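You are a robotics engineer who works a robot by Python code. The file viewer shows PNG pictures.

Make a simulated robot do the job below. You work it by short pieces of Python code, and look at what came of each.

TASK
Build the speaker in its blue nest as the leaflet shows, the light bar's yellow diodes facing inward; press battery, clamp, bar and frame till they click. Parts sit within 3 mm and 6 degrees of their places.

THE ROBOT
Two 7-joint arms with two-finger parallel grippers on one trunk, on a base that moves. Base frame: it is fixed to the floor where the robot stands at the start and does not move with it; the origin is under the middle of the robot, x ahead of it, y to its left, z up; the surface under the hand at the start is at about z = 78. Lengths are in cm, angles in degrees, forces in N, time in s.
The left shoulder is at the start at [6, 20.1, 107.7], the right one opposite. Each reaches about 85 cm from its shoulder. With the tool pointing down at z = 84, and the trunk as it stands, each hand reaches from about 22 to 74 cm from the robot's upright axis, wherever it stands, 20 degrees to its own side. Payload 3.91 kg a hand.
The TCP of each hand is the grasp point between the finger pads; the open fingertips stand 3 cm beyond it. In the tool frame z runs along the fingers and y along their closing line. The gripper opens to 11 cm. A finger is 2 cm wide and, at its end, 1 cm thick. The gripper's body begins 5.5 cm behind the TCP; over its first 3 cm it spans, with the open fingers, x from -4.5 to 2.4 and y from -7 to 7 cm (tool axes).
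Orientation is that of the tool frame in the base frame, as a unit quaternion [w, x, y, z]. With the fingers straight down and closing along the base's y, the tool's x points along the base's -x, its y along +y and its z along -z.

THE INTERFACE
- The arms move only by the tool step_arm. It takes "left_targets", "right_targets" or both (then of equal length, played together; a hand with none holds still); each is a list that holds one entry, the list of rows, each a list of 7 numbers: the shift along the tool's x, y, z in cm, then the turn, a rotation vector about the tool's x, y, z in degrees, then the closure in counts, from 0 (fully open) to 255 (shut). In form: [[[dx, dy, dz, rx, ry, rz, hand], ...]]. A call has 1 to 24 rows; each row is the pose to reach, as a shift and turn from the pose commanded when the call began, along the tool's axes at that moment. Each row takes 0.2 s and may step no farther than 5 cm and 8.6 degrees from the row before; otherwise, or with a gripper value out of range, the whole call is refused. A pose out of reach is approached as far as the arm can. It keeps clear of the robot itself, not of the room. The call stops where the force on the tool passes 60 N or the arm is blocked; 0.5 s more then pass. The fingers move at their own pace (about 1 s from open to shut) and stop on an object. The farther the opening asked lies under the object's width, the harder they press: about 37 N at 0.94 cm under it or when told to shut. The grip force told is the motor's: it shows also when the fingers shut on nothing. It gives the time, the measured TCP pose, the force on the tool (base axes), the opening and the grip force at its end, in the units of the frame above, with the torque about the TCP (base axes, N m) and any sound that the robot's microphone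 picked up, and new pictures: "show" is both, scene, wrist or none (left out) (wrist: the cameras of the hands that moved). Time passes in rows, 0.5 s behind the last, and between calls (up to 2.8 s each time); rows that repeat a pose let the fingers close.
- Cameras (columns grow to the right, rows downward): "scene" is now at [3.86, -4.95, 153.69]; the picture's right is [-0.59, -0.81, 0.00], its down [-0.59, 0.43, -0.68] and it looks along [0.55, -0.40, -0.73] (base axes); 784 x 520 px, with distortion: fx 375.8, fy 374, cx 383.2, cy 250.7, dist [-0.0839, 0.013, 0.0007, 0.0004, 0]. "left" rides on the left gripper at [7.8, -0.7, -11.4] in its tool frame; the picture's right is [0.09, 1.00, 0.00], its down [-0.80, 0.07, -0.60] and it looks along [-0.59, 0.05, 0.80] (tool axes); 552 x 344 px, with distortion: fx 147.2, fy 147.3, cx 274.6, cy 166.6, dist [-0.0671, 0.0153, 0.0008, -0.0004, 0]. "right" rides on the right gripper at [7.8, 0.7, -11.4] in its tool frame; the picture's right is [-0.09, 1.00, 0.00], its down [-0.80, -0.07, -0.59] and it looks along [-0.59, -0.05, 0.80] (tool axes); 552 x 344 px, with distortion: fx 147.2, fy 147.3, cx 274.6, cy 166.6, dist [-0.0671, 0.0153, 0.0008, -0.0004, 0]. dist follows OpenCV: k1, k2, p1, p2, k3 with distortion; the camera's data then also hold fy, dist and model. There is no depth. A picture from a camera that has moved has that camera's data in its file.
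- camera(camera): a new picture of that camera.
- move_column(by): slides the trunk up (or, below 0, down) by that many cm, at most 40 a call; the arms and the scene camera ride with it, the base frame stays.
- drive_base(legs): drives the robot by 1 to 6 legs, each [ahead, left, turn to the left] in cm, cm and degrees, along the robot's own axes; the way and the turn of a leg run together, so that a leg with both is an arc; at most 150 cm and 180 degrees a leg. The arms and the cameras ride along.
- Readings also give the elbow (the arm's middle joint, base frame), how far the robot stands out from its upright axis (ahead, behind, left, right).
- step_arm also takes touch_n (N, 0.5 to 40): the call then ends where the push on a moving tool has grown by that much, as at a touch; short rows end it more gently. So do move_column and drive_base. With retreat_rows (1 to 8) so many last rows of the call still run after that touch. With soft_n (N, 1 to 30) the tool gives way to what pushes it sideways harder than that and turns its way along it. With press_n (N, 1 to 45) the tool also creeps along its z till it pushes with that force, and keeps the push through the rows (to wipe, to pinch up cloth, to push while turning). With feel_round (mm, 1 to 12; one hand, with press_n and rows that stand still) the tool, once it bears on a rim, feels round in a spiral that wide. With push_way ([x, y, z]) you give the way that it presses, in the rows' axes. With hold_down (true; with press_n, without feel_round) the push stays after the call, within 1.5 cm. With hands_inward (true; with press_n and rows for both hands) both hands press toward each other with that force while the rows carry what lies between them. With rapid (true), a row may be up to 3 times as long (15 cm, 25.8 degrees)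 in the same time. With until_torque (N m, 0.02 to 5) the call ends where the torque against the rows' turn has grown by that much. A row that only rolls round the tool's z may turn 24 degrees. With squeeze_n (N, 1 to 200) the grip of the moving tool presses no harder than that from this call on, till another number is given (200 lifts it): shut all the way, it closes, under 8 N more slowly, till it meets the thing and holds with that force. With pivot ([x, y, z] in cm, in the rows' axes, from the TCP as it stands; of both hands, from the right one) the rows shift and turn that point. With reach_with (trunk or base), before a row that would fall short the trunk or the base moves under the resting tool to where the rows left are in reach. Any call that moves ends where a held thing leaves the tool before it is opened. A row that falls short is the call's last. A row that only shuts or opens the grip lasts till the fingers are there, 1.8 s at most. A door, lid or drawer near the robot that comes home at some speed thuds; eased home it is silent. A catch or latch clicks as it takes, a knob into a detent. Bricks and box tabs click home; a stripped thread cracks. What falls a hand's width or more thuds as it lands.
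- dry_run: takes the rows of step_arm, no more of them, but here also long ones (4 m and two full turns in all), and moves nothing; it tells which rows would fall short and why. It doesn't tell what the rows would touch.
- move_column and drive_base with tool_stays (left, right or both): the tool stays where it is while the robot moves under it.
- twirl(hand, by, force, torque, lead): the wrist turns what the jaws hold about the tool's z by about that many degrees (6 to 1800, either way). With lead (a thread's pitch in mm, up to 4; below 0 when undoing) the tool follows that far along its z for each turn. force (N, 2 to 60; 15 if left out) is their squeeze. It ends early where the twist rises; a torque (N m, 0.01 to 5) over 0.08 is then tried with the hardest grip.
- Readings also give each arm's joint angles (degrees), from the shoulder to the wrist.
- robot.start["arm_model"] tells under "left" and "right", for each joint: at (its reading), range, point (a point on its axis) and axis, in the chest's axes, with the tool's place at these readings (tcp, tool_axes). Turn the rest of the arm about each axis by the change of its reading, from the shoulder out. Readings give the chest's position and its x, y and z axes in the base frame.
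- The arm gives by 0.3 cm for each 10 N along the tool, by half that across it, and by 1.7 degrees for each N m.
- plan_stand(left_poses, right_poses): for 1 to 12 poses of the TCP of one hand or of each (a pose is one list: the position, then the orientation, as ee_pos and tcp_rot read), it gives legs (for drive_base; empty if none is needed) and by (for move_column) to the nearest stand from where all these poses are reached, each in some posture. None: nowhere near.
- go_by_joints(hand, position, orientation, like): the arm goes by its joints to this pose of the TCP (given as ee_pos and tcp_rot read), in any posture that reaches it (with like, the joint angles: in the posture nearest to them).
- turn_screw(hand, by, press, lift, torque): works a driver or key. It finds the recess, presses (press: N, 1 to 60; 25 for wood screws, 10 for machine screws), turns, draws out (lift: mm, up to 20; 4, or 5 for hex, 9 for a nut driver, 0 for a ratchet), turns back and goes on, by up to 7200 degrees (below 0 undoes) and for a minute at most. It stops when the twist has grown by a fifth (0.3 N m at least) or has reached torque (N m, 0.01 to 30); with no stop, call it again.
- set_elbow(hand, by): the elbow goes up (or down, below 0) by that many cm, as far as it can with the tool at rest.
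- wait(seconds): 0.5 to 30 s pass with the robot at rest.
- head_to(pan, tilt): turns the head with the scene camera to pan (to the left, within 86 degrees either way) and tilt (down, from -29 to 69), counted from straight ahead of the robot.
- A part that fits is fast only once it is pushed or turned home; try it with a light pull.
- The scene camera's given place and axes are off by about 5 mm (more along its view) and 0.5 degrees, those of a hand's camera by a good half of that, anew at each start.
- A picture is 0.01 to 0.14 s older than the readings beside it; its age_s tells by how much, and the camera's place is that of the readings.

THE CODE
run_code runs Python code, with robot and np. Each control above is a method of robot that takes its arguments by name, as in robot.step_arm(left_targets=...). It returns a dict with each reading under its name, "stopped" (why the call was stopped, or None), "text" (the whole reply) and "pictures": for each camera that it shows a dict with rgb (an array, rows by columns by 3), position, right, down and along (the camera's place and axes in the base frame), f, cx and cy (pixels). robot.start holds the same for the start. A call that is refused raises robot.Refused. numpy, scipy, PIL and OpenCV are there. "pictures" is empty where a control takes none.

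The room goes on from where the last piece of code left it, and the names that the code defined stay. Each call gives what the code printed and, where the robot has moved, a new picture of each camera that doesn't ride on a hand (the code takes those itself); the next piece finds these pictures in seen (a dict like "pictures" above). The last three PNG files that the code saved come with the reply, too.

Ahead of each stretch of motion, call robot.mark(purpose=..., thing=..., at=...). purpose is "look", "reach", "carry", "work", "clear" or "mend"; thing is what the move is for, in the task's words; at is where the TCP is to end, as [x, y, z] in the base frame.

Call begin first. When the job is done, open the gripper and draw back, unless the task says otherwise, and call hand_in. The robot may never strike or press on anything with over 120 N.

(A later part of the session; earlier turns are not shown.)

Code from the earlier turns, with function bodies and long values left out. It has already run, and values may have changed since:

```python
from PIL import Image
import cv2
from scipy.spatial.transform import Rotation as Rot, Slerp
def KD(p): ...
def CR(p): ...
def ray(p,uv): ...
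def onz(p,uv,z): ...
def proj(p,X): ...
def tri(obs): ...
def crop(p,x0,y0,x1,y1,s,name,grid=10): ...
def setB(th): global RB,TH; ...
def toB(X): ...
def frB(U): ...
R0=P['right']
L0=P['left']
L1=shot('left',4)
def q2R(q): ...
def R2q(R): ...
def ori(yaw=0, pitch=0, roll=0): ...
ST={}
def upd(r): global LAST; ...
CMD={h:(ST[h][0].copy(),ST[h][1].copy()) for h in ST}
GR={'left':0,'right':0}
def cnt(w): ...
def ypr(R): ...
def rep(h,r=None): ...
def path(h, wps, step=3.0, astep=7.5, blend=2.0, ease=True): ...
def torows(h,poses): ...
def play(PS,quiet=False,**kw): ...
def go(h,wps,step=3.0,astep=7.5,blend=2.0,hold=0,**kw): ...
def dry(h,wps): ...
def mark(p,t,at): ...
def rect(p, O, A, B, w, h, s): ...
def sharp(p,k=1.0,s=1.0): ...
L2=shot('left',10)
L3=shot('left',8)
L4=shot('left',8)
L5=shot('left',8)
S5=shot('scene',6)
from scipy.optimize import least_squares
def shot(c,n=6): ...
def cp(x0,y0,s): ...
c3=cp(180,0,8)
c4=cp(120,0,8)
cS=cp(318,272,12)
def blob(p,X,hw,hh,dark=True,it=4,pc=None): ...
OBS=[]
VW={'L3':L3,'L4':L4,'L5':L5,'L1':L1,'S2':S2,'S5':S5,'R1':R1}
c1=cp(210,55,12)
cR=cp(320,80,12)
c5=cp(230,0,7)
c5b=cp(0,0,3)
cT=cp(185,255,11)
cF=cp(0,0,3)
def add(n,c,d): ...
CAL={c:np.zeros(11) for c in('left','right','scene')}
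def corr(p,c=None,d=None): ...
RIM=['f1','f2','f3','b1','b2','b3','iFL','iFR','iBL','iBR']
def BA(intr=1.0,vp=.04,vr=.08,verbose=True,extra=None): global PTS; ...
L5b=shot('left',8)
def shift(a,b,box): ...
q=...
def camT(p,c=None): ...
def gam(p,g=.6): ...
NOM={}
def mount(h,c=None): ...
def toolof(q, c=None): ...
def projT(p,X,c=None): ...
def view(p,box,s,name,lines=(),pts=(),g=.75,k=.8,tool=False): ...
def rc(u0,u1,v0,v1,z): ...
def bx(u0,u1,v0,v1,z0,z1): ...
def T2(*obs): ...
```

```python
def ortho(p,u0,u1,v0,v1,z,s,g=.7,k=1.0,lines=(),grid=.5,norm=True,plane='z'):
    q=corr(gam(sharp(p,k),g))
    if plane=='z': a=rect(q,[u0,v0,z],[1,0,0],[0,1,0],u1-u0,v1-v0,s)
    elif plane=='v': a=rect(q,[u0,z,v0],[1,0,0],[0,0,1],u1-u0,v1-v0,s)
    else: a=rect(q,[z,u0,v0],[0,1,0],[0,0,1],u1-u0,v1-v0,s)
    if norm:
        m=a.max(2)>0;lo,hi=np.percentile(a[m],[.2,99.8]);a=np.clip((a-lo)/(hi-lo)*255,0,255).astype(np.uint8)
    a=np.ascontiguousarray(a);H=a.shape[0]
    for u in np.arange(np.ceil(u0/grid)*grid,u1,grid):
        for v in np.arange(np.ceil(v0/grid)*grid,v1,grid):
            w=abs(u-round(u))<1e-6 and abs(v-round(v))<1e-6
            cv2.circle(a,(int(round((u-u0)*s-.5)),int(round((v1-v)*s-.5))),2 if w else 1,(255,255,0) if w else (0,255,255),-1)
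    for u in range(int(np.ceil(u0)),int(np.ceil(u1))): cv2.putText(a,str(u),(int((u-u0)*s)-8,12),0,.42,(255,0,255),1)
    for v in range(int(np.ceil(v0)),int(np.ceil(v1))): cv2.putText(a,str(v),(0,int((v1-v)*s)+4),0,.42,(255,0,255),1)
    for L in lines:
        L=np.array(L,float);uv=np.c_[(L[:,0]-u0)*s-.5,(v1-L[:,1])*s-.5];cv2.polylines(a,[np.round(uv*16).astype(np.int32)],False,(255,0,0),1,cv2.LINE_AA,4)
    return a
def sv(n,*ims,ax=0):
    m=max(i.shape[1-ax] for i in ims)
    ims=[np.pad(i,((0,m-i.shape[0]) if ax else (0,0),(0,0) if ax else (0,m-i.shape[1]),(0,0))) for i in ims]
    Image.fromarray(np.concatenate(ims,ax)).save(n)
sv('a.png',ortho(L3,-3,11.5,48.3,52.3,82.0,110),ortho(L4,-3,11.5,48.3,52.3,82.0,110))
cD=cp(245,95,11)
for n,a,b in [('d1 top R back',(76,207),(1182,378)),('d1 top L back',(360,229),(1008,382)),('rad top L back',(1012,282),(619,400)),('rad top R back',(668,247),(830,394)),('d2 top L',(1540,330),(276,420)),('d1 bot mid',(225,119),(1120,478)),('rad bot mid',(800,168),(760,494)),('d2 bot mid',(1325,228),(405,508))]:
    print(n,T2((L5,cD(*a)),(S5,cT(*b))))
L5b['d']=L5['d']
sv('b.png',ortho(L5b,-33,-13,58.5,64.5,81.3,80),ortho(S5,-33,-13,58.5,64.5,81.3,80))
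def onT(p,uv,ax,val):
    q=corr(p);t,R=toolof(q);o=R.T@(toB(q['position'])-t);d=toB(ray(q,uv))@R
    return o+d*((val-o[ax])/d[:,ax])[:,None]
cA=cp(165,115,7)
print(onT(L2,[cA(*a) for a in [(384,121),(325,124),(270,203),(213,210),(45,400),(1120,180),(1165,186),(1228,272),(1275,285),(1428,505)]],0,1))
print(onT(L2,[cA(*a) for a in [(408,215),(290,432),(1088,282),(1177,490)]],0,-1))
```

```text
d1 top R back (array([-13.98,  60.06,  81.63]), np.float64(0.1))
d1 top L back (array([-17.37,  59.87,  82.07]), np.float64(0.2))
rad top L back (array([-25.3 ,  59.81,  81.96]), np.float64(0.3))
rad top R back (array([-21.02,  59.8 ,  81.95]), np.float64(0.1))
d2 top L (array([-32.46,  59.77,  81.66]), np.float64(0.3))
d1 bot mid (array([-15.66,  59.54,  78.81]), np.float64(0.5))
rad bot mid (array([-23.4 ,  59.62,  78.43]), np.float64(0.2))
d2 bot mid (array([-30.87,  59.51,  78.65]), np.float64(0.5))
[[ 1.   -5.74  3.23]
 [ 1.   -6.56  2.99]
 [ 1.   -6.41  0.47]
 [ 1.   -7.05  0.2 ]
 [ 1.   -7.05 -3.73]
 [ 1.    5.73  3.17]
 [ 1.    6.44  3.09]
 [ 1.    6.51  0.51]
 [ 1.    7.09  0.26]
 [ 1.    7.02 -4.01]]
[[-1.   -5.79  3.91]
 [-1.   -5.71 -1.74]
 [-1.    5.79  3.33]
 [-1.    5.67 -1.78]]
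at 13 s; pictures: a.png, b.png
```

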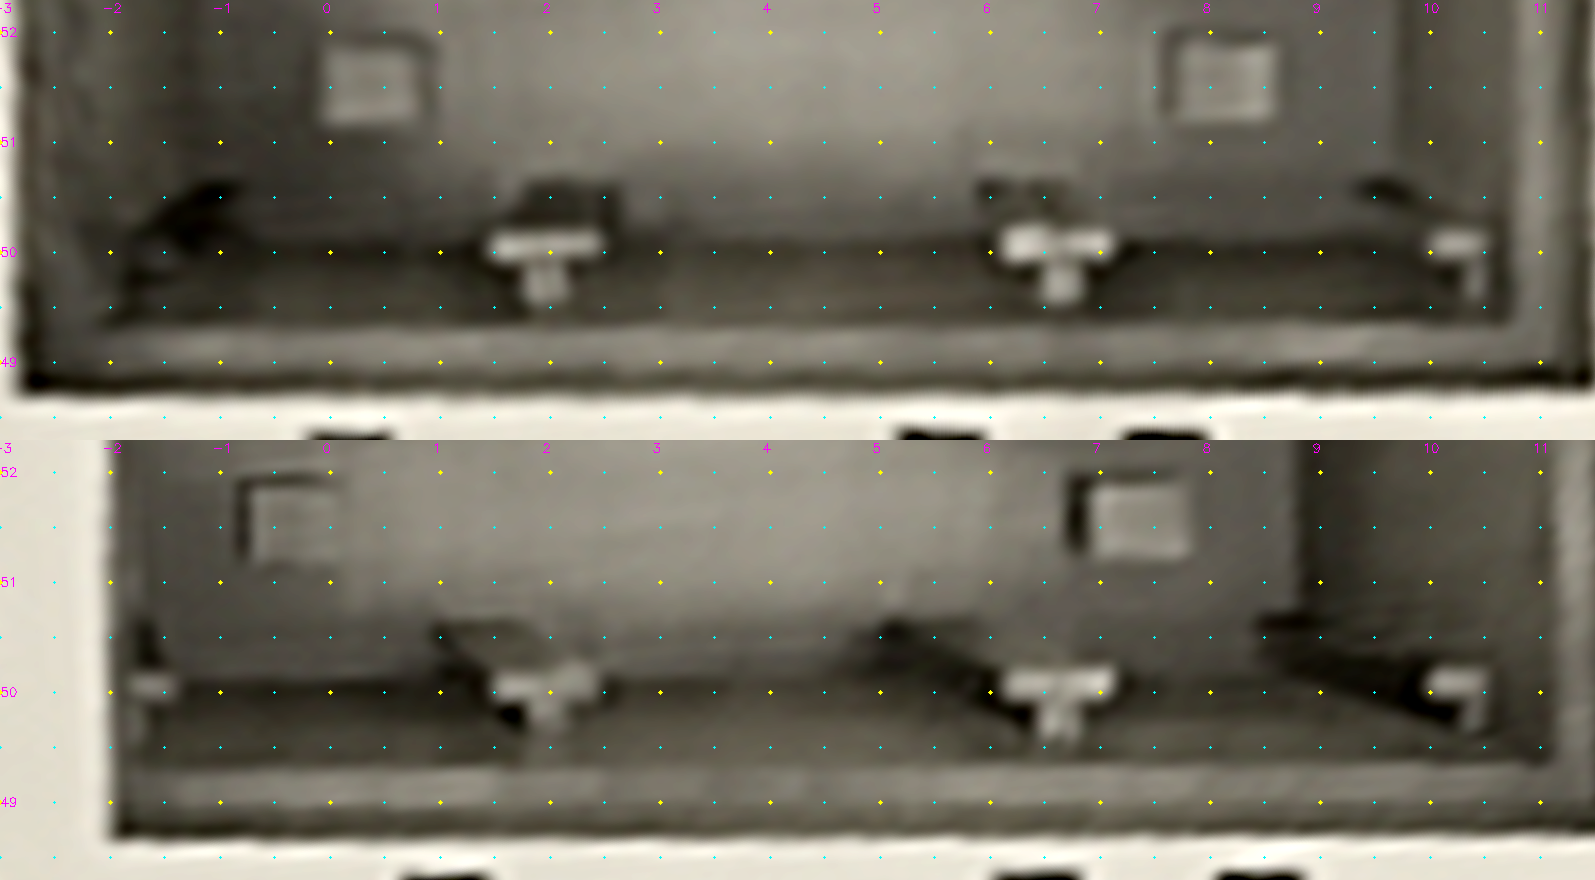

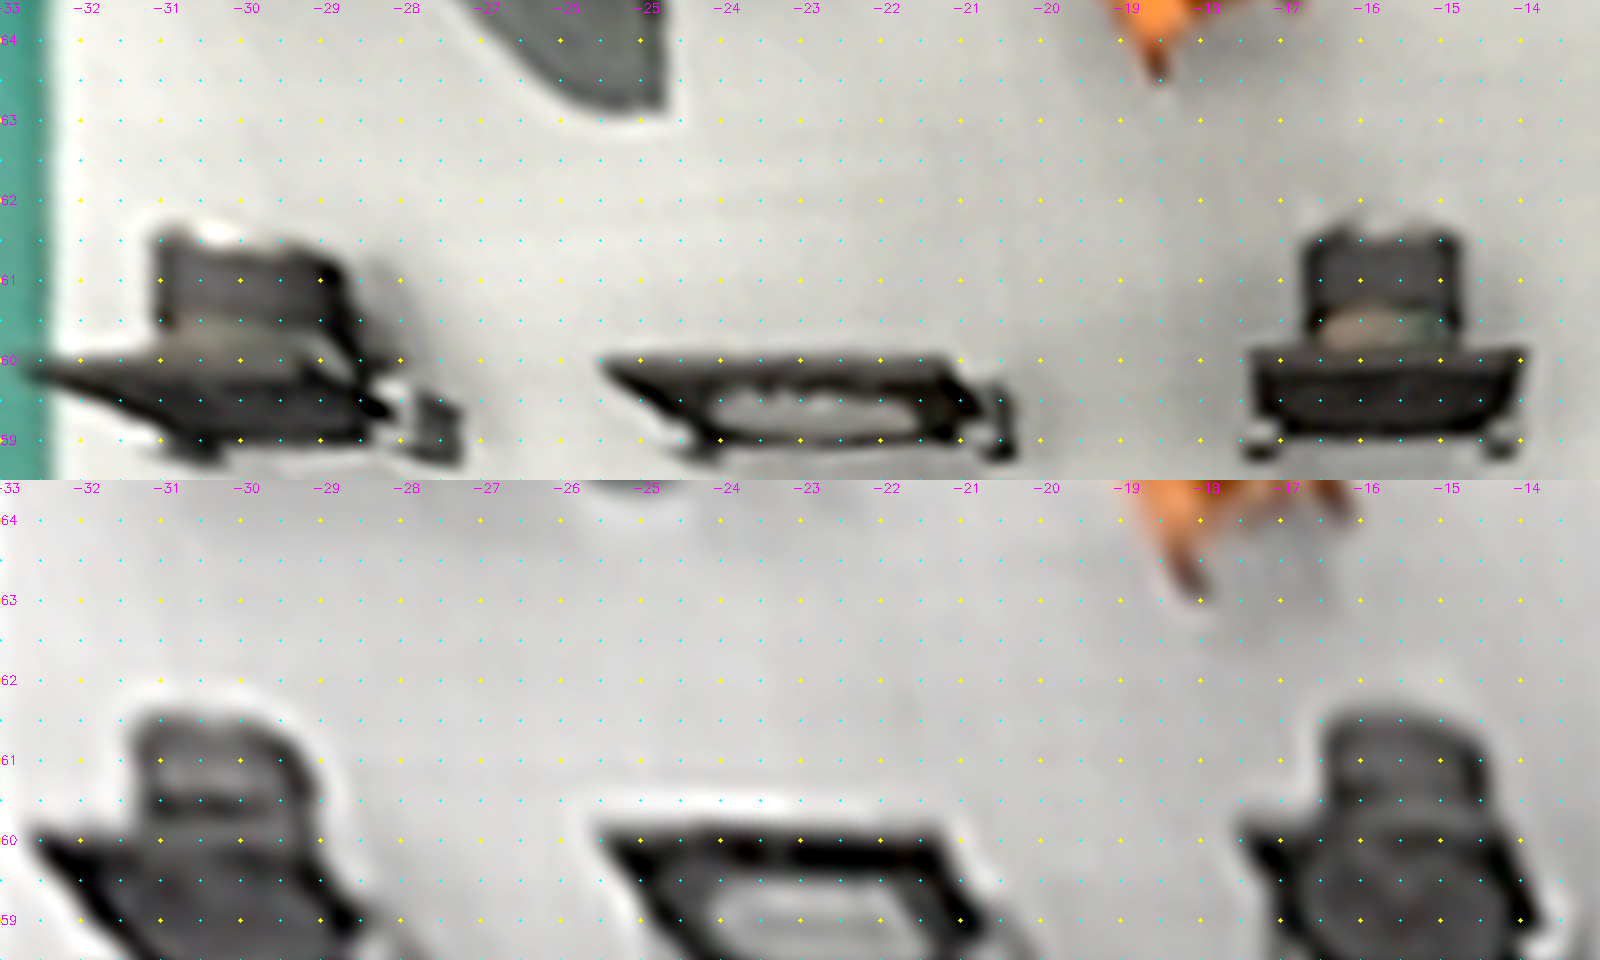

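```python
tg=[-15.65,59.8,86.3]
mark('reach','first speaker driver',[-15.65,59.8,84.2])
r=go('left',[(tg,ori(-90),2.0)],astep=8.4,hold=1)
L6=shot('left',8);S6=shot('scene',4)
print(toolof(corr(L6))[0],ypr(toolof(corr(L6))[1]))
view(L6,(0,0,552,200),3,'a.png',pts=[PTS[k] for k in PTS])
w=r['left_opening']/2
view(L6,(215,90,335,190),12,'b.png',bx(-1,1,w,w+1,-3,3)+bx(-1,1,-w-1,-w,-3,3),tool=True,g=.55)
```

```text
left t 16.0 pos [-15.63  59.66  86.39] ypr [-89.96   0.13   0.22] F [-0.32 -0.03  0.2 ] T [-0.02 -0.04  0.  ] open 1.97 grip 0.0 stop None
   >> left joints allow a turn about the tool's z of: [130.0, -300.0]
[-15.82  59.63  86.14] [-89.99  -0.23   0.35]
at 16 s; pictures: scene, a.png, b.png
```

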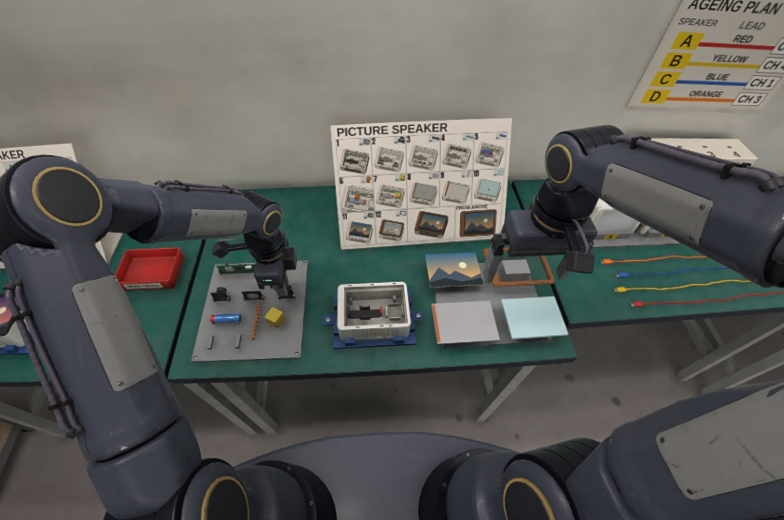

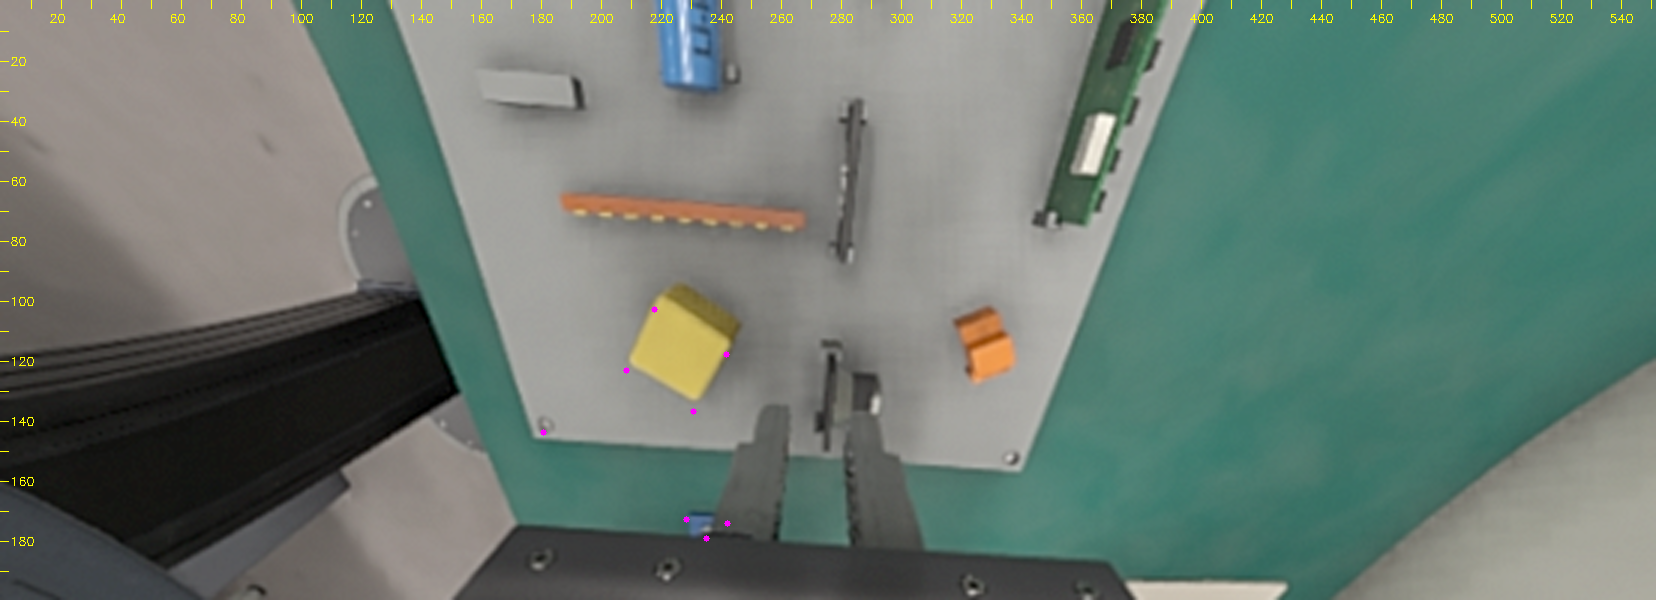

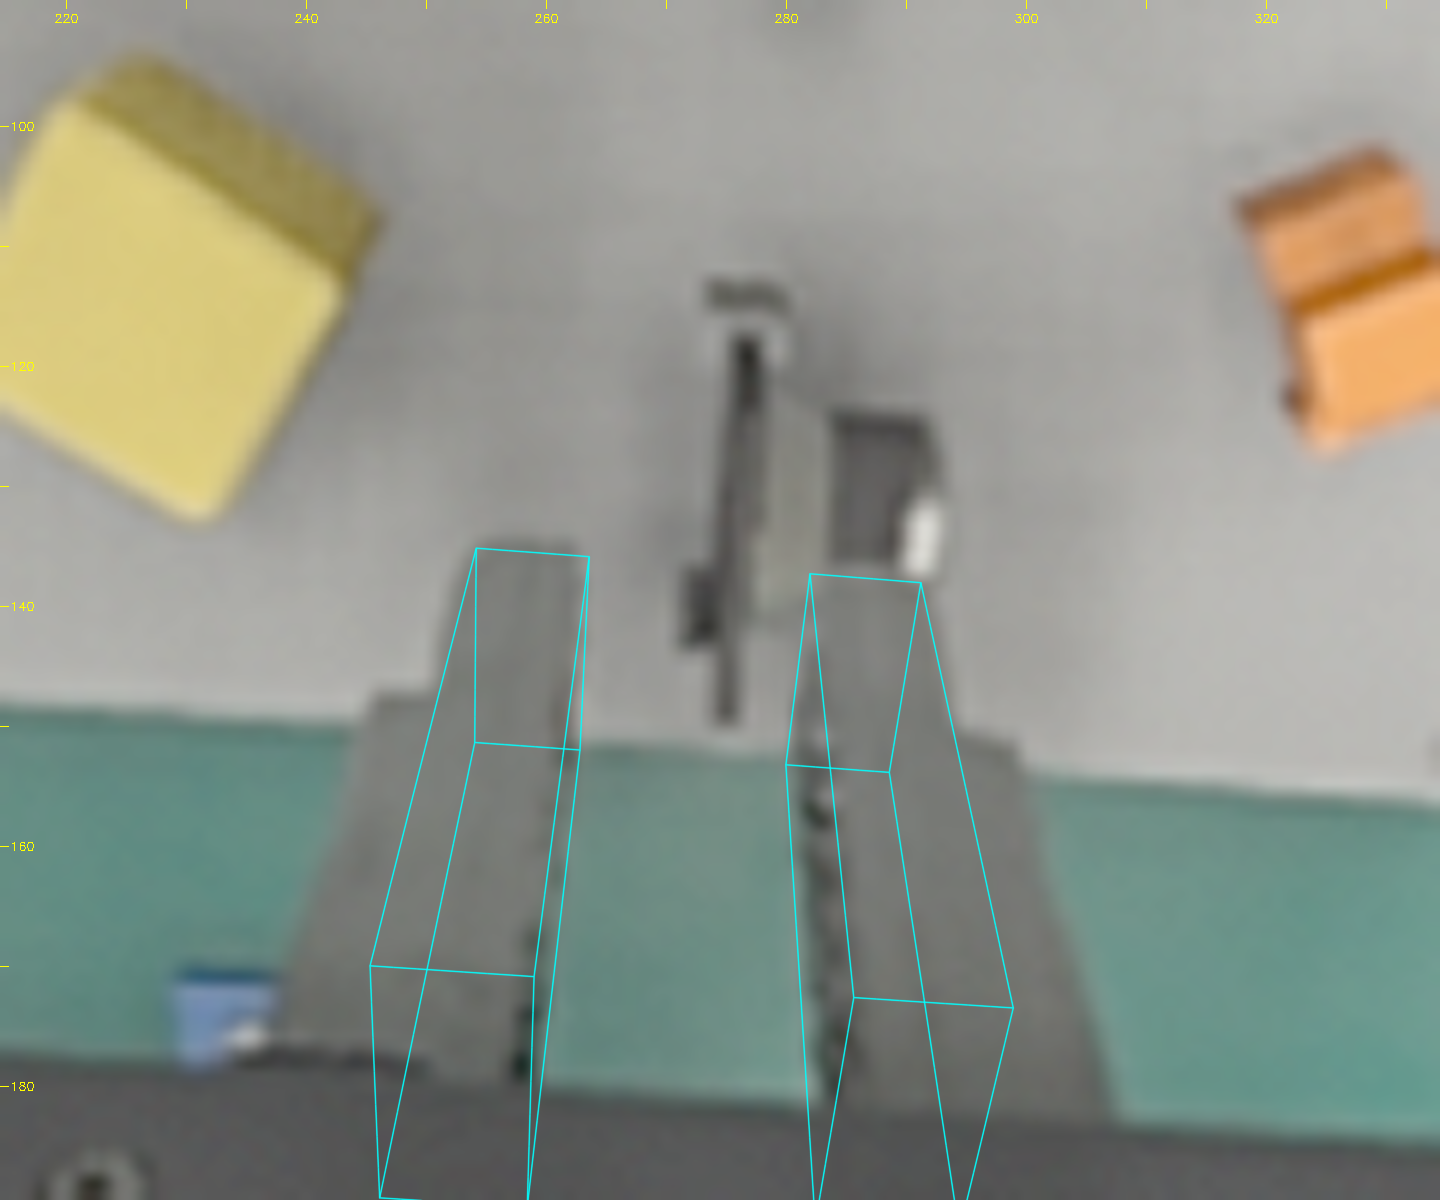

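```python
c6=cp(215,90,12)
crop(gam(sharp(L6,.8),.8),170,20,400,165,7,'a.png')
for p,m,c in [(L1,[-0.18,54.31,110.99],None),(L2,[3.94,79.48,103.15],[4,79.5,103]),(L3,[3.48,59.56,89.62],[3.5,59.5,89.5]),(L4,[-3.83,60.61,89.59],[-4,60.5,89.5]),(L5,[-17,61.9,89.68],[-17,62,89.5]),(L6,[-15.63,59.66,86.39],[-15.65,59.8,86.3])]:
    z=np.zeros(11);t,R=toolof(corr(p,z,np.zeros(6)),z);print(t,ypr(R),'cam-meas',t-m,'cam-cmd',t-c if c else None)
print(onT(L6,[c6(*a) for a in [(580,541),(480,541),(432,690),(371,690),(275,1000),(812,562),(905,572),(958,730),(1018,742),(1118,1118),(552,800),(530,1080),(832,800),(865,1095)]],0,1))
```

```text
[ -0.03  54.32 110.98] [ 0.12 -0.24 -0.02] cam-meas [ 0.15  0.01 -0.01] cam-cmd None
[  3.99  79.53 102.92] [-0.02 51.65  0.17] cam-meas [ 0.05  0.05 -0.23] cam-cmd [-0.01  0.03 -0.08]
[ 3.48 59.44 89.61] [ -0.09 -12.13   0.26] cam-meas [-0.   -0.12 -0.01] cam-cmd [-0.02 -0.06  0.11]
[-3.78 60.45 89.35] [ 0.02 -8.18 -0.07] cam-meas [ 0.05 -0.16 -0.24] cam-cmd [ 0.22 -0.05 -0.15]
[-16.91  61.76  89.53] [0.06 0.06 0.17] cam-meas [ 0.09 -0.14 -0.15] cam-cmd [ 0.09 -0.24  0.03]
[-15.82  59.63  86.14] [-89.99  -0.23   0.35] cam-meas [-0.19 -0.03 -0.25] cam-cmd [-0.17 -0.17 -0.16]
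[[ 1.   -1.09  3.31]
 [ 1.   -1.97  3.15]
 [ 1.   -2.04  0.42]
 [ 1.   -2.5   0.36]
 [ 1.   -2.49 -3.38]
 [ 1.    1.01  3.25]
 [ 1.    1.86  3.2 ]
 [ 1.    2.02  0.4 ]
 [ 1.    2.48  0.29]
 [ 1.    2.47 -3.96]
 [ 1.   -1.02 -1.  ]
 [ 1.   -0.93 -3.94]
 [ 1.    0.97 -0.74]
 [ 1.    0.99 -3.89]]
at 16 s; pictures: a.png
```

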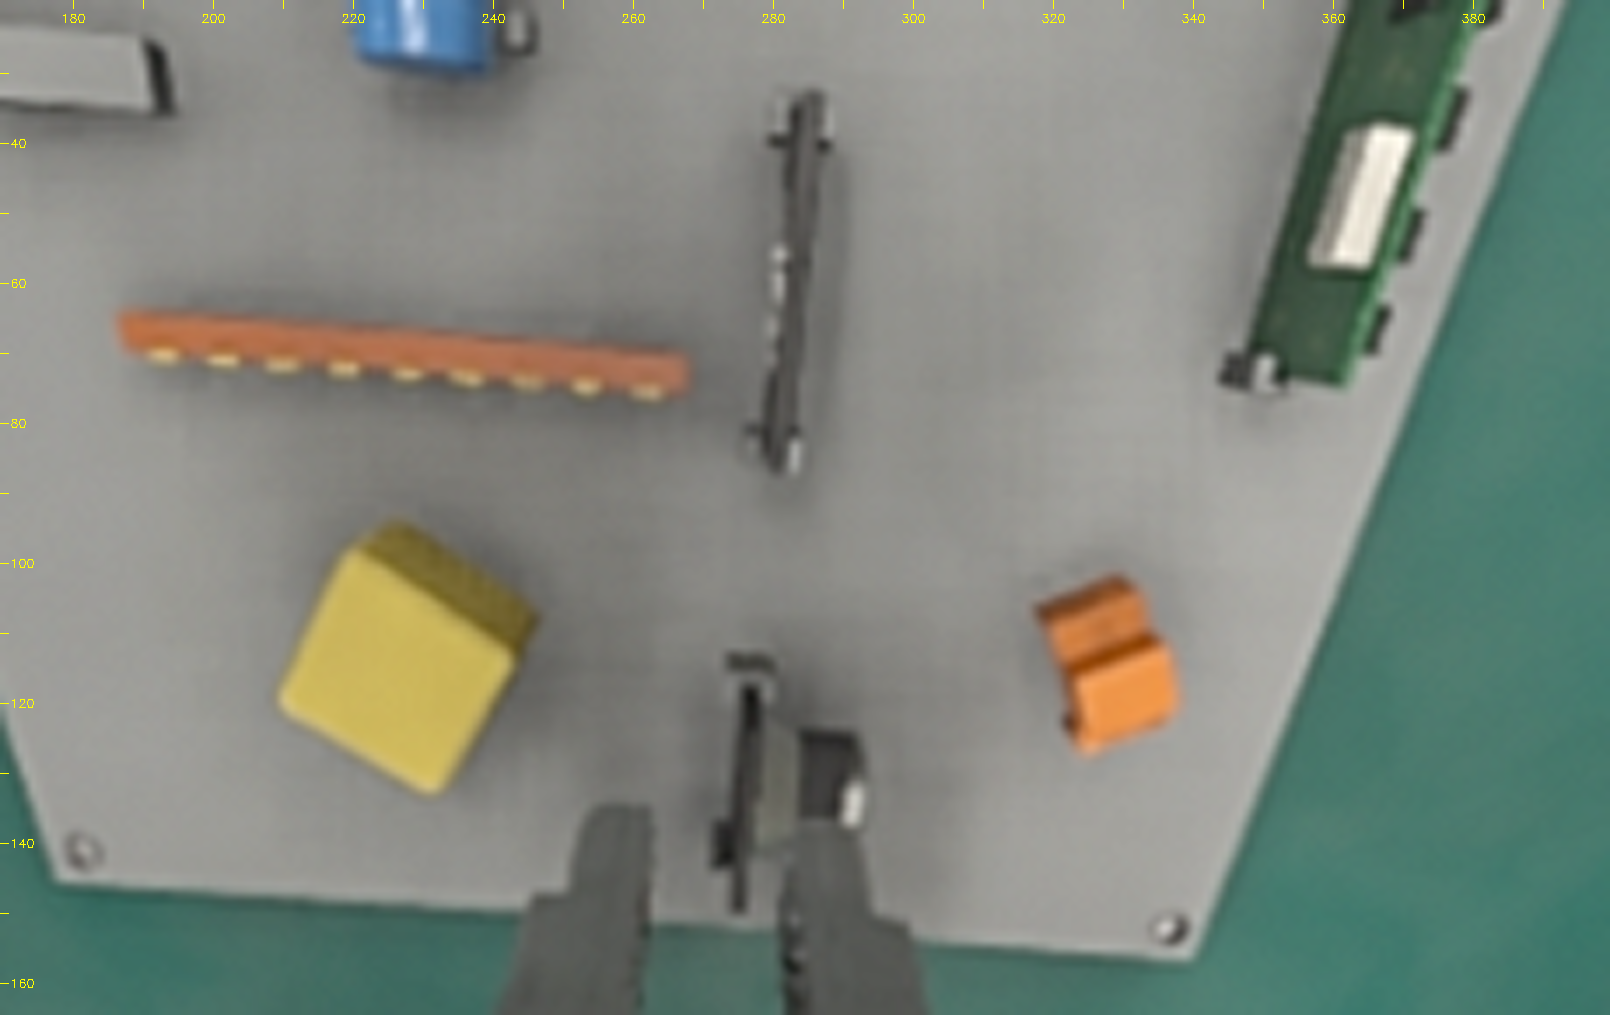

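```python
c6b=cp(170,20,7)
VW['L6']=L6;VW['S6']=S6
add('L6',c6b,{'fo1':(276,705),'fo2':(351,548),'fo3':(516,657),'fo4':(434,798),'tFR':(84,852),'tBR':(1168,929),'cFR':(56,883),'cBR':(1194,961),'lbF':(119,329),'lbB':(688,374)})
add('L5',c5b,{'cBR':(726,487)})
add('L5',c5,{'lbF':(688,135),'lbB':(569,715)})
add('S5',cT,{'cFR':(1272,1126),'cBR':(1351,60),'cFL':(65,1168),'lbB':(806,519)})
add('L1',cF,{'cFR':(969,186),'cBR':(912,445),'cFL':(1219,220)})
add('R1',cF,{'cFR':(1301,246),'cBR':(1190,491)})
def fing(C):
    # outer faces of the thick finger part at two openings, and tips, in the tool frame
    c=C['left'];t,R=mount('left',c);q=corr(L6,c,np.zeros(6))
    def P(uv):
        d=(ray(q,uv)@CR(q))@R.T;return t+d*((1-t[0])/d[:,0])[:,None]
    A=P([cA(213,210),cA(45,400),cA(1275,285),cA(1428,505)]);B=P([c6(371,690),c6(275,1000),c6(1018,742),c6(1118,1118)])
    return np.r_[(A[:2,1]+A[2:,1])/2/.04,(B[:2,1]+B[2:,1])/2/.025,(np.abs(A[:,1]).mean()-np.abs(B[:,1]).mean()-4.525)/.05]
BA(vp=.06,vr=.1,extra=fing);print();print(mount('left')[0])
print(toolof(corr(L6))[0],ypr(toolof(corr(L6))[1]))
```

```text
cost 74.6056962420095 133
left [0.2, 0.199, 0.013, -0.033, 0.005, 0.283, 0.002, -0.513, -0.283, -0.001, -0.0] sd [0.04 0.11 0.15 0.18 0.13 0.14]
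right [-0.215, 0.005, 0.217, -0.065, 0.014, -0.308, 0.002, 0.393, -0.16, -0.002, 0.0] sd [0.18 0.16 0.19 0.21 0.2  0.19]
scene [0.038, -0.013, -0.168, -0.059, 0.329, -0.182, -0.0, -0.101, -0.031, 0.0, -0.0] sd [0.26 0.27 0.37 0.22 0.21 0.17]
L1 [-0.   -0.03 -0.01  0.05 -0.03  0.01] rms 0.2
L3 [-0.02 -0.04  0.07 -0.01 -0.01  0.  ] rms 0.13
L4 [ 0.06  0.01 -0.08  0.03  0.03  0.02] rms 0.1
L5 [ 0.05  0.07  0.01 -0.05  0.07 -0.01] rms 0.13
L6 [-0.    0.05  0.04 -0.05 -0.    0.02] rms 0.18
R1 [-0.02  0.    0.02 -0.01  0.   -0.04] rms 0.3
S2 [-0.    0.    0.   -0.    0.01  0.01] rms 0.13
S5 [ 0.   -0.   -0.   -0.    0.01 -0.02] rms 0.12
b1 [-1.03 59.1  84.08]; b2 [ 3.8  59.11 84.08]; b3 [ 8.62 59.12 84.09]; cBR [-11.87  70.56  78.35]; cFL [-34.75  45.3   78.49]; cFR [-11.71  45.47  78.23]; f1 [ 0.52 49.02 84.08]; f2 [ 5.33 49.05 84.09]; f3 [ 7.11 49.04 84.09]; fo1 [-17.2   52.26  81.26]; fo2 [-19.65  53.71  81.07]; fo3 [-18.18  56.21  81.13]; fo4 [-15.67  54.73  81.18]; iBL [-2.22 58.64 84.09]; iBR [10.55 58.68 84.09]; iFL [-2.23 49.42 84.08]; iFR [10.66 49.44 84.08]; lbB [-22.2   58.63  79.15]; lbF [-22.23  49.65  78.78]; sL [-6.25 53.99 78.35]; sR [13.87 54.06 78.41]; tBR [-12.62  69.77  78.36]; tFL [-33.89  46.06  78.61]; tFR [-12.57  46.26  78.31]; tab1 [-7.24 52.83 77.89]; tab2 [-7.25 55.2  78.08]; 
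[  7.65  -0.47 -11.51]
[-15.75  59.63  86.14] [-90.01  -0.18   0.33]
at 16 s; pictures: none, as the robot has not moved
```

```python
L5b['d']=L5['d']
for n,a,b in [('d1 top R back',(76,207),(738,722)),('d1 top L back',(360,229),(766,412))]:
    print(n,T2((L5,cD(*a)),(L6,c6(*b))))
for n,a,b in [('rad top L back',(1012,282),(826,93)),('rad top R back',(668,247),(790,472))]:
    print(n,T2((L5,cD(*a)),(L6,c6b(*b))))
def circ(c,r,ax):
    t=np.linspace(0,2*np.pi,25);o=np.zeros((25,3));i,j=[k for k in range(3) if k!=ax];o[:,i]=r*np.cos(t);o[:,j]=r*np.sin(t);return (o+c).tolist()
def driver(u,v,z0,W=3.3,H=3.3,t=.26):
    zc=z0+H/2
    return bx(u-W/2,u+W/2,v-t/2,v+t/2,z0,z0+H)+[circ([u,v+t/2,zc],1.35,1),circ([u,v+.85,zc],1.0,1),circ([u,v+1.85,zc],1.0,1)]
M=driver(-15.8,59.93,78.3)+driver(-30.95,59.9,78.3)+bx(-25.5,-21.3,59.78,60.04,78.3,81.6)
view(L5b,(245,95,395,140),11,'a.png',M,g=.5);view(L6,(255,25,310,160),10,'b.png',M,g=.6);view(S5,(205,280,300,305),16,'c.png',M,g=.5)
```

```text
d1 top R back (array([-14.12,  60.24,  81.61]), np.float64(0.1))
d1 top L back (array([-17.51,  60.19,  81.72]), np.float64(0.1))
rad top L back (array([-25.5 ,  60.12,  81.73]), np.float64(0.5))
rad top R back (array([-21.27,  60.19,  81.44]), np.float64(0.2))
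at 16 s; pictures: a.png, b.png, c.png
```

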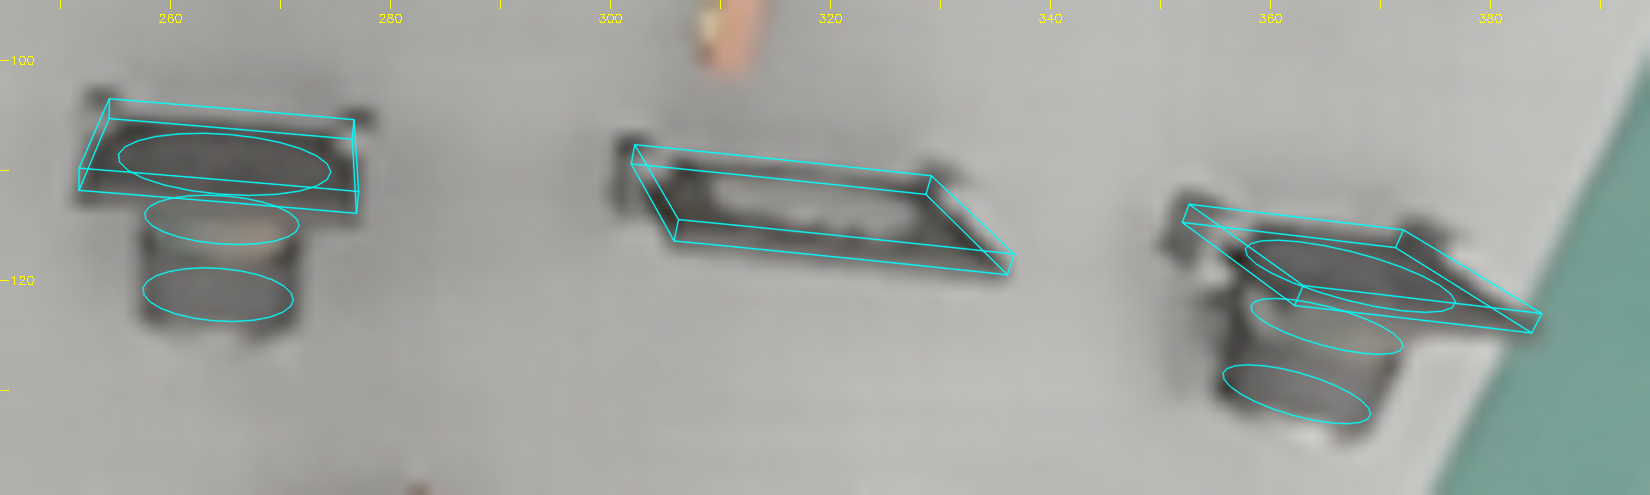

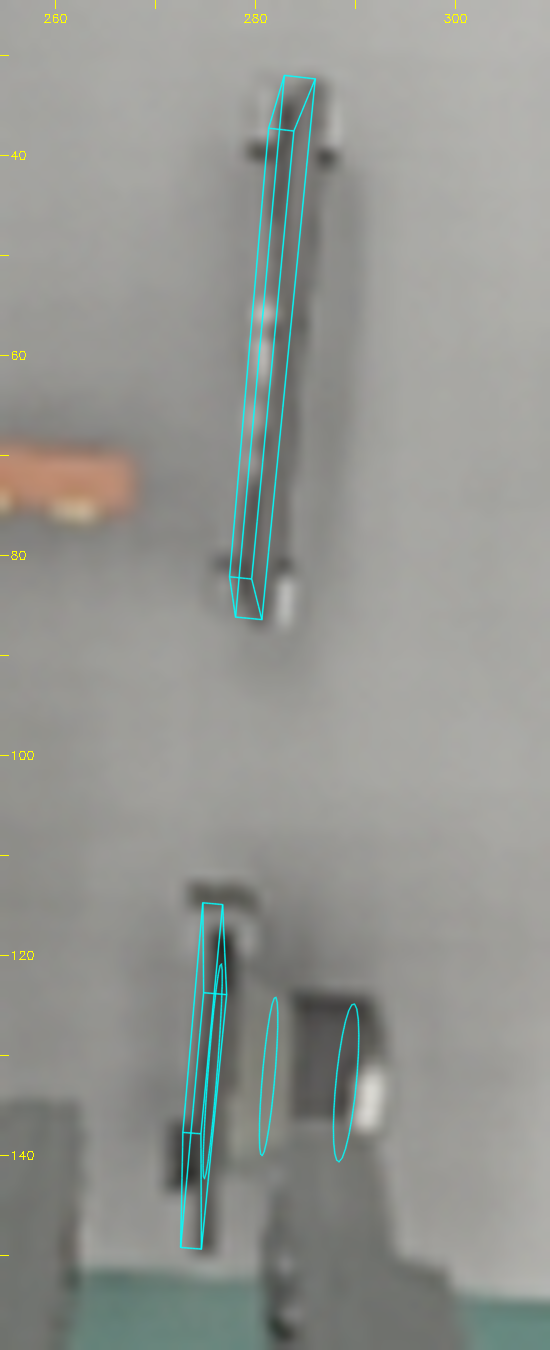

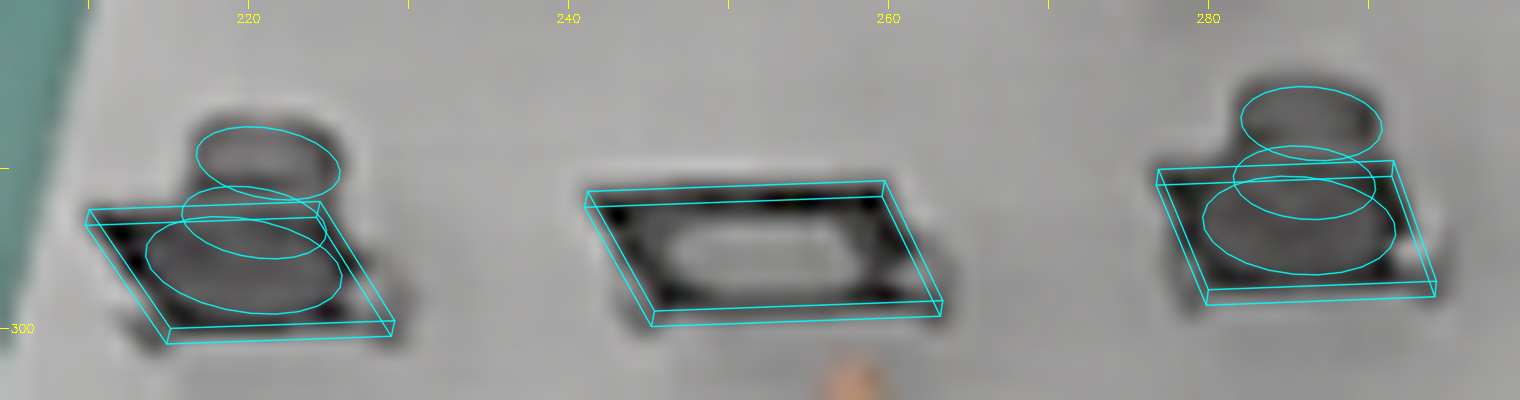

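```python
def rel(h,d,R=None,w=None): return (CMD[h][0]+np.array(d,float),R,w)
def here(p): 
    t,R=toolof(corr(p));print('tool by camera',t,ypr(R),'cmd',CMD[p['cam']][0]);return t,R
r=go('left',[rel('left',[-.05,.45,-1.1],None,.8)],step=.6)
L7=shot('left');here(L7)
M=driver(-15.8,60.08,78.3)+bx(-25.5,-21.3,59.91,60.17,78.3,81.6)
view(L7,(200,20,350,180),7,'a.png',M,pts=list(PTS.values()),g=.6)
```

```text
left t 17.0 pos [-15.8   60.13  85.21] ypr [-89.96  -0.03   0.25] F [-0.55 -0.24  0.8 ] T [-0.04  0.01 -0.01] open 0.7 grip 0.0 stop None
   >> left joints allow a turn about the tool's z of: [130.0, -300.0]
tool by camera [-15.83  60.07  85.01] [-89.85  -0.07   0.32] cmd [-15.7   60.25  85.2 ]
at 17 s; pictures: scene, a.png
```

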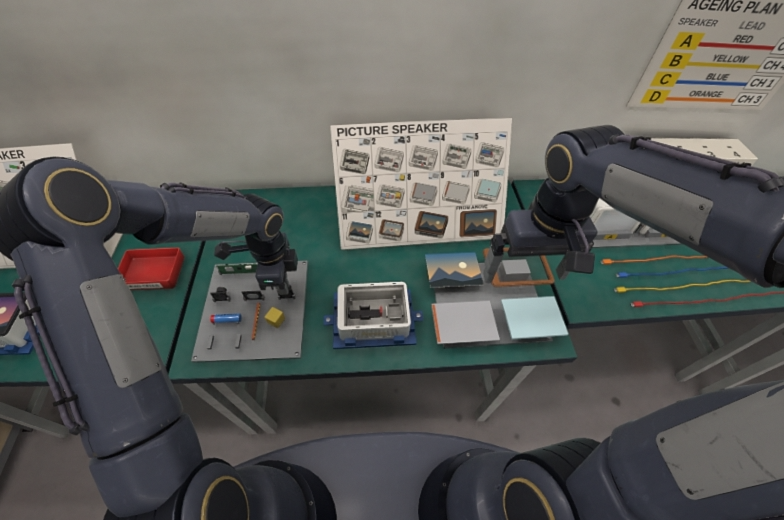

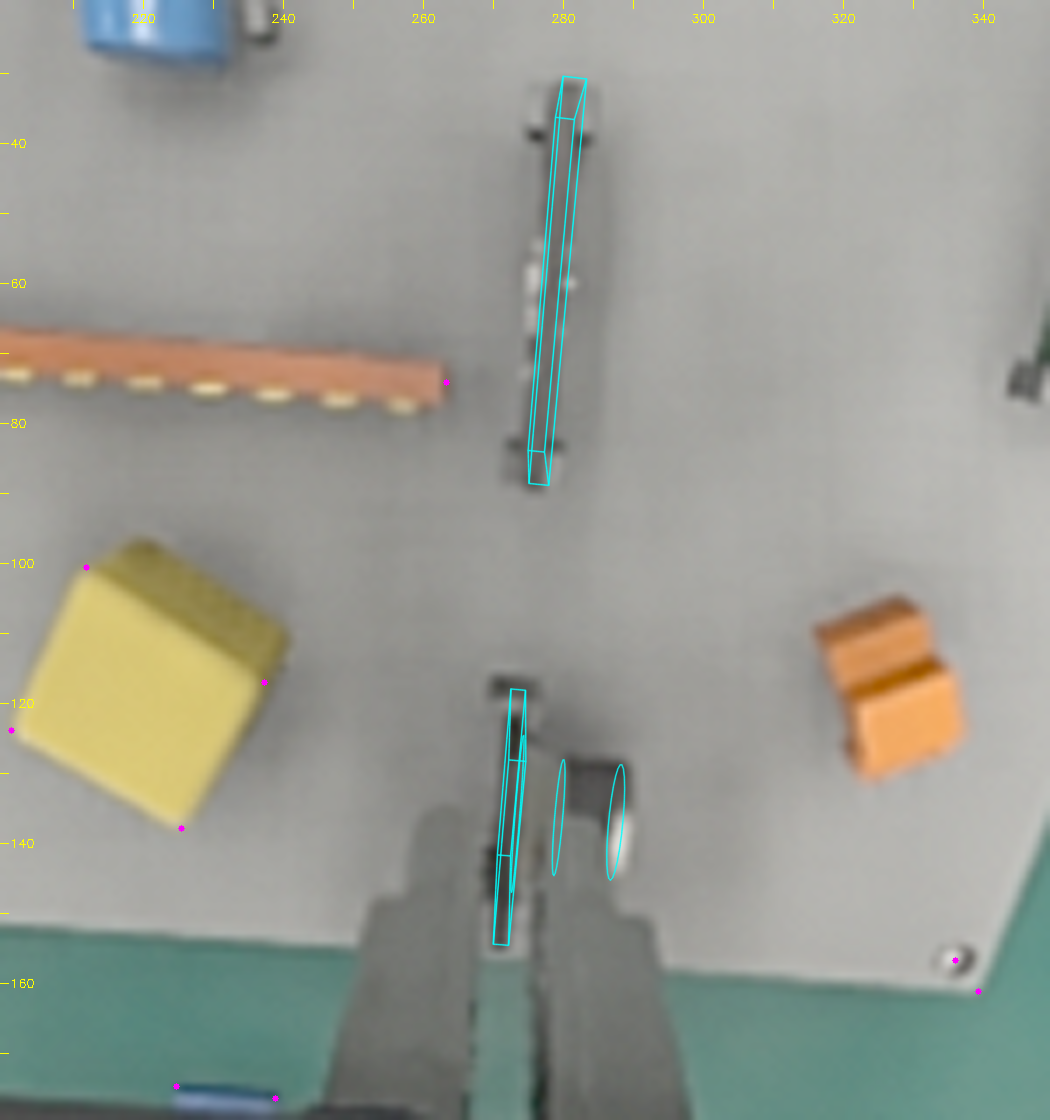

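```python
r=go('left',[rel('left',[0,0,-1.15])],step=.09,touch_n=2)
L8=shot('left');here(L8)
view(L8,(230,90,320,180),10,'a.png',M,pts=list(PTS.values()),g=.6)
```

```text
left t 19.9 pos [-15.75  60.29  84.37] ypr [-89.96  -0.03   0.25] F [-0.01  0.54 -0.2 ] T [ 0.   -0.03  0.  ] open 0.7 grip 0.0 stop stopped in row 12 (left hand): the force on the tool changed by as much as was asked; the commanded pose now lies on the row's line, as far along as the tool got
   >> left joints allow a turn about the tool's z of: [130.0, -300.0]
   >> stopped in row 12 (left hand): the force on the tool changed by as much as was asked; the commanded pose now lies on the row's line, as far along as the tool got
tool by camera [-15.71  60.27  84.28] [-89.99  -0.18   0.29] cmd [-15.75  60.29  84.37]
at 20 s; pictures: scene, a.png
```

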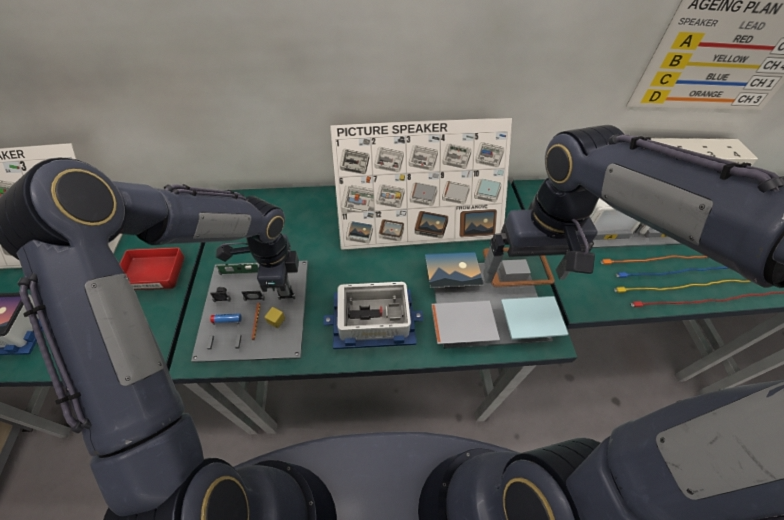

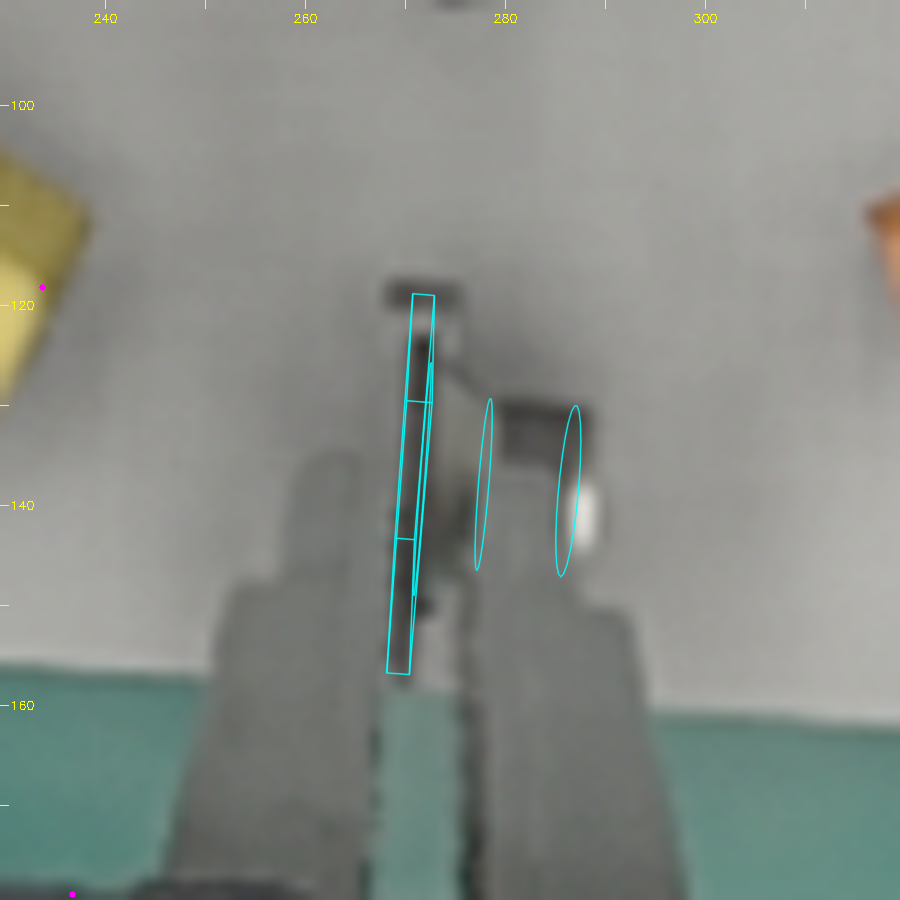

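```python
CMD['left']=(np.array([-15.7,60.25,84.35]),ori(-90))
def play(PS,quiet=False,**kw):
    n=max(len(v) for v in PS.values())
    PS={h:v+[v[-1]]*(n-len(v)) for h,v in PS.items()}
    k=int(np.ceil(n/24)); m=int(np.ceil(n/k))
    for i in range(0,n,m):
        a={h+'_targets':[torows(h,v[i:i+m])] for h,v in PS.items()}
        r=robot.step_arm(**a,**kw); upd(r)
        for h,v in PS.items():
            e=v[i:i+m][-1]; GR[h]=e[2]
            if 'soft_n' in kw or 'feel_round' in kw: CMD[h]=(ST[h][0].copy(),ST[h][1].copy())
            elif 'press_n' in kw:
                z=e[1][:,2];CMD[h]=(e[0]+z*np.dot(ST[h][0]-e[0],z),e[1].copy())
            elif r['stopped']:
                L=[CMD[h]]+v[i:i+m];best=None
                for a_,b_ in zip(L,L[1:]):
                    d=b_[0]-a_[0];t=np.clip(np.dot(ST[h][0]-a_[0],d)/max(d@d,1e-9),0,1);x=a_[0]+t*d;er=np.linalg.norm(x-ST[h][0])
                    if best is None or er<best[0]: best=(er,x,b_[1])
                CMD[h]=(best[1],best[2].copy())
            else: CMD[h]=(e[0].copy(),e[1].copy())
        if r['stopped']: break
    if not quiet:
        for h in PS: rep(h,r)
    return r
_rep=rep
def rep(h,r=None):
    r=dict(r or LAST);r['text']='\n'.join(l for l in r['text'].split('\n') if 'joints allow' not in l and l!=r['stopped']);_rep(h,r)
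def grip(h,w,d=(0,0,0),**kw):
    ps=[]
    p=CMD[h][0]+np.array(d,float)
    if np.any(d): ps.append((p,CMD[h][1],GR[h]))
    ps.append((p,CMD[h][1],cnt(w)))
    return play({h:ps},**kw)
r=grip('left',0,(-.05,-.17,.02),squeeze_n=20)
L9=shot('left');here(L9)
view(L9,(230,90,320,180),10,'a.png',M,pts=list(PTS.values()),g=.6)
```

```text
left t 21.2 pos [-15.72  60.12  84.55] ypr [-89.9    0.13  -0.19] F [0.92 0.39 0.9 ] T [-0.   -0.07  0.01] open 0.19 grip 37.1 stop None
tool by camera [-15.9   60.09  84.45] [-90.01   0.03  -0.02] cmd [-15.75  60.08  84.37]
at 21 s; pictures: scene, a.png
```

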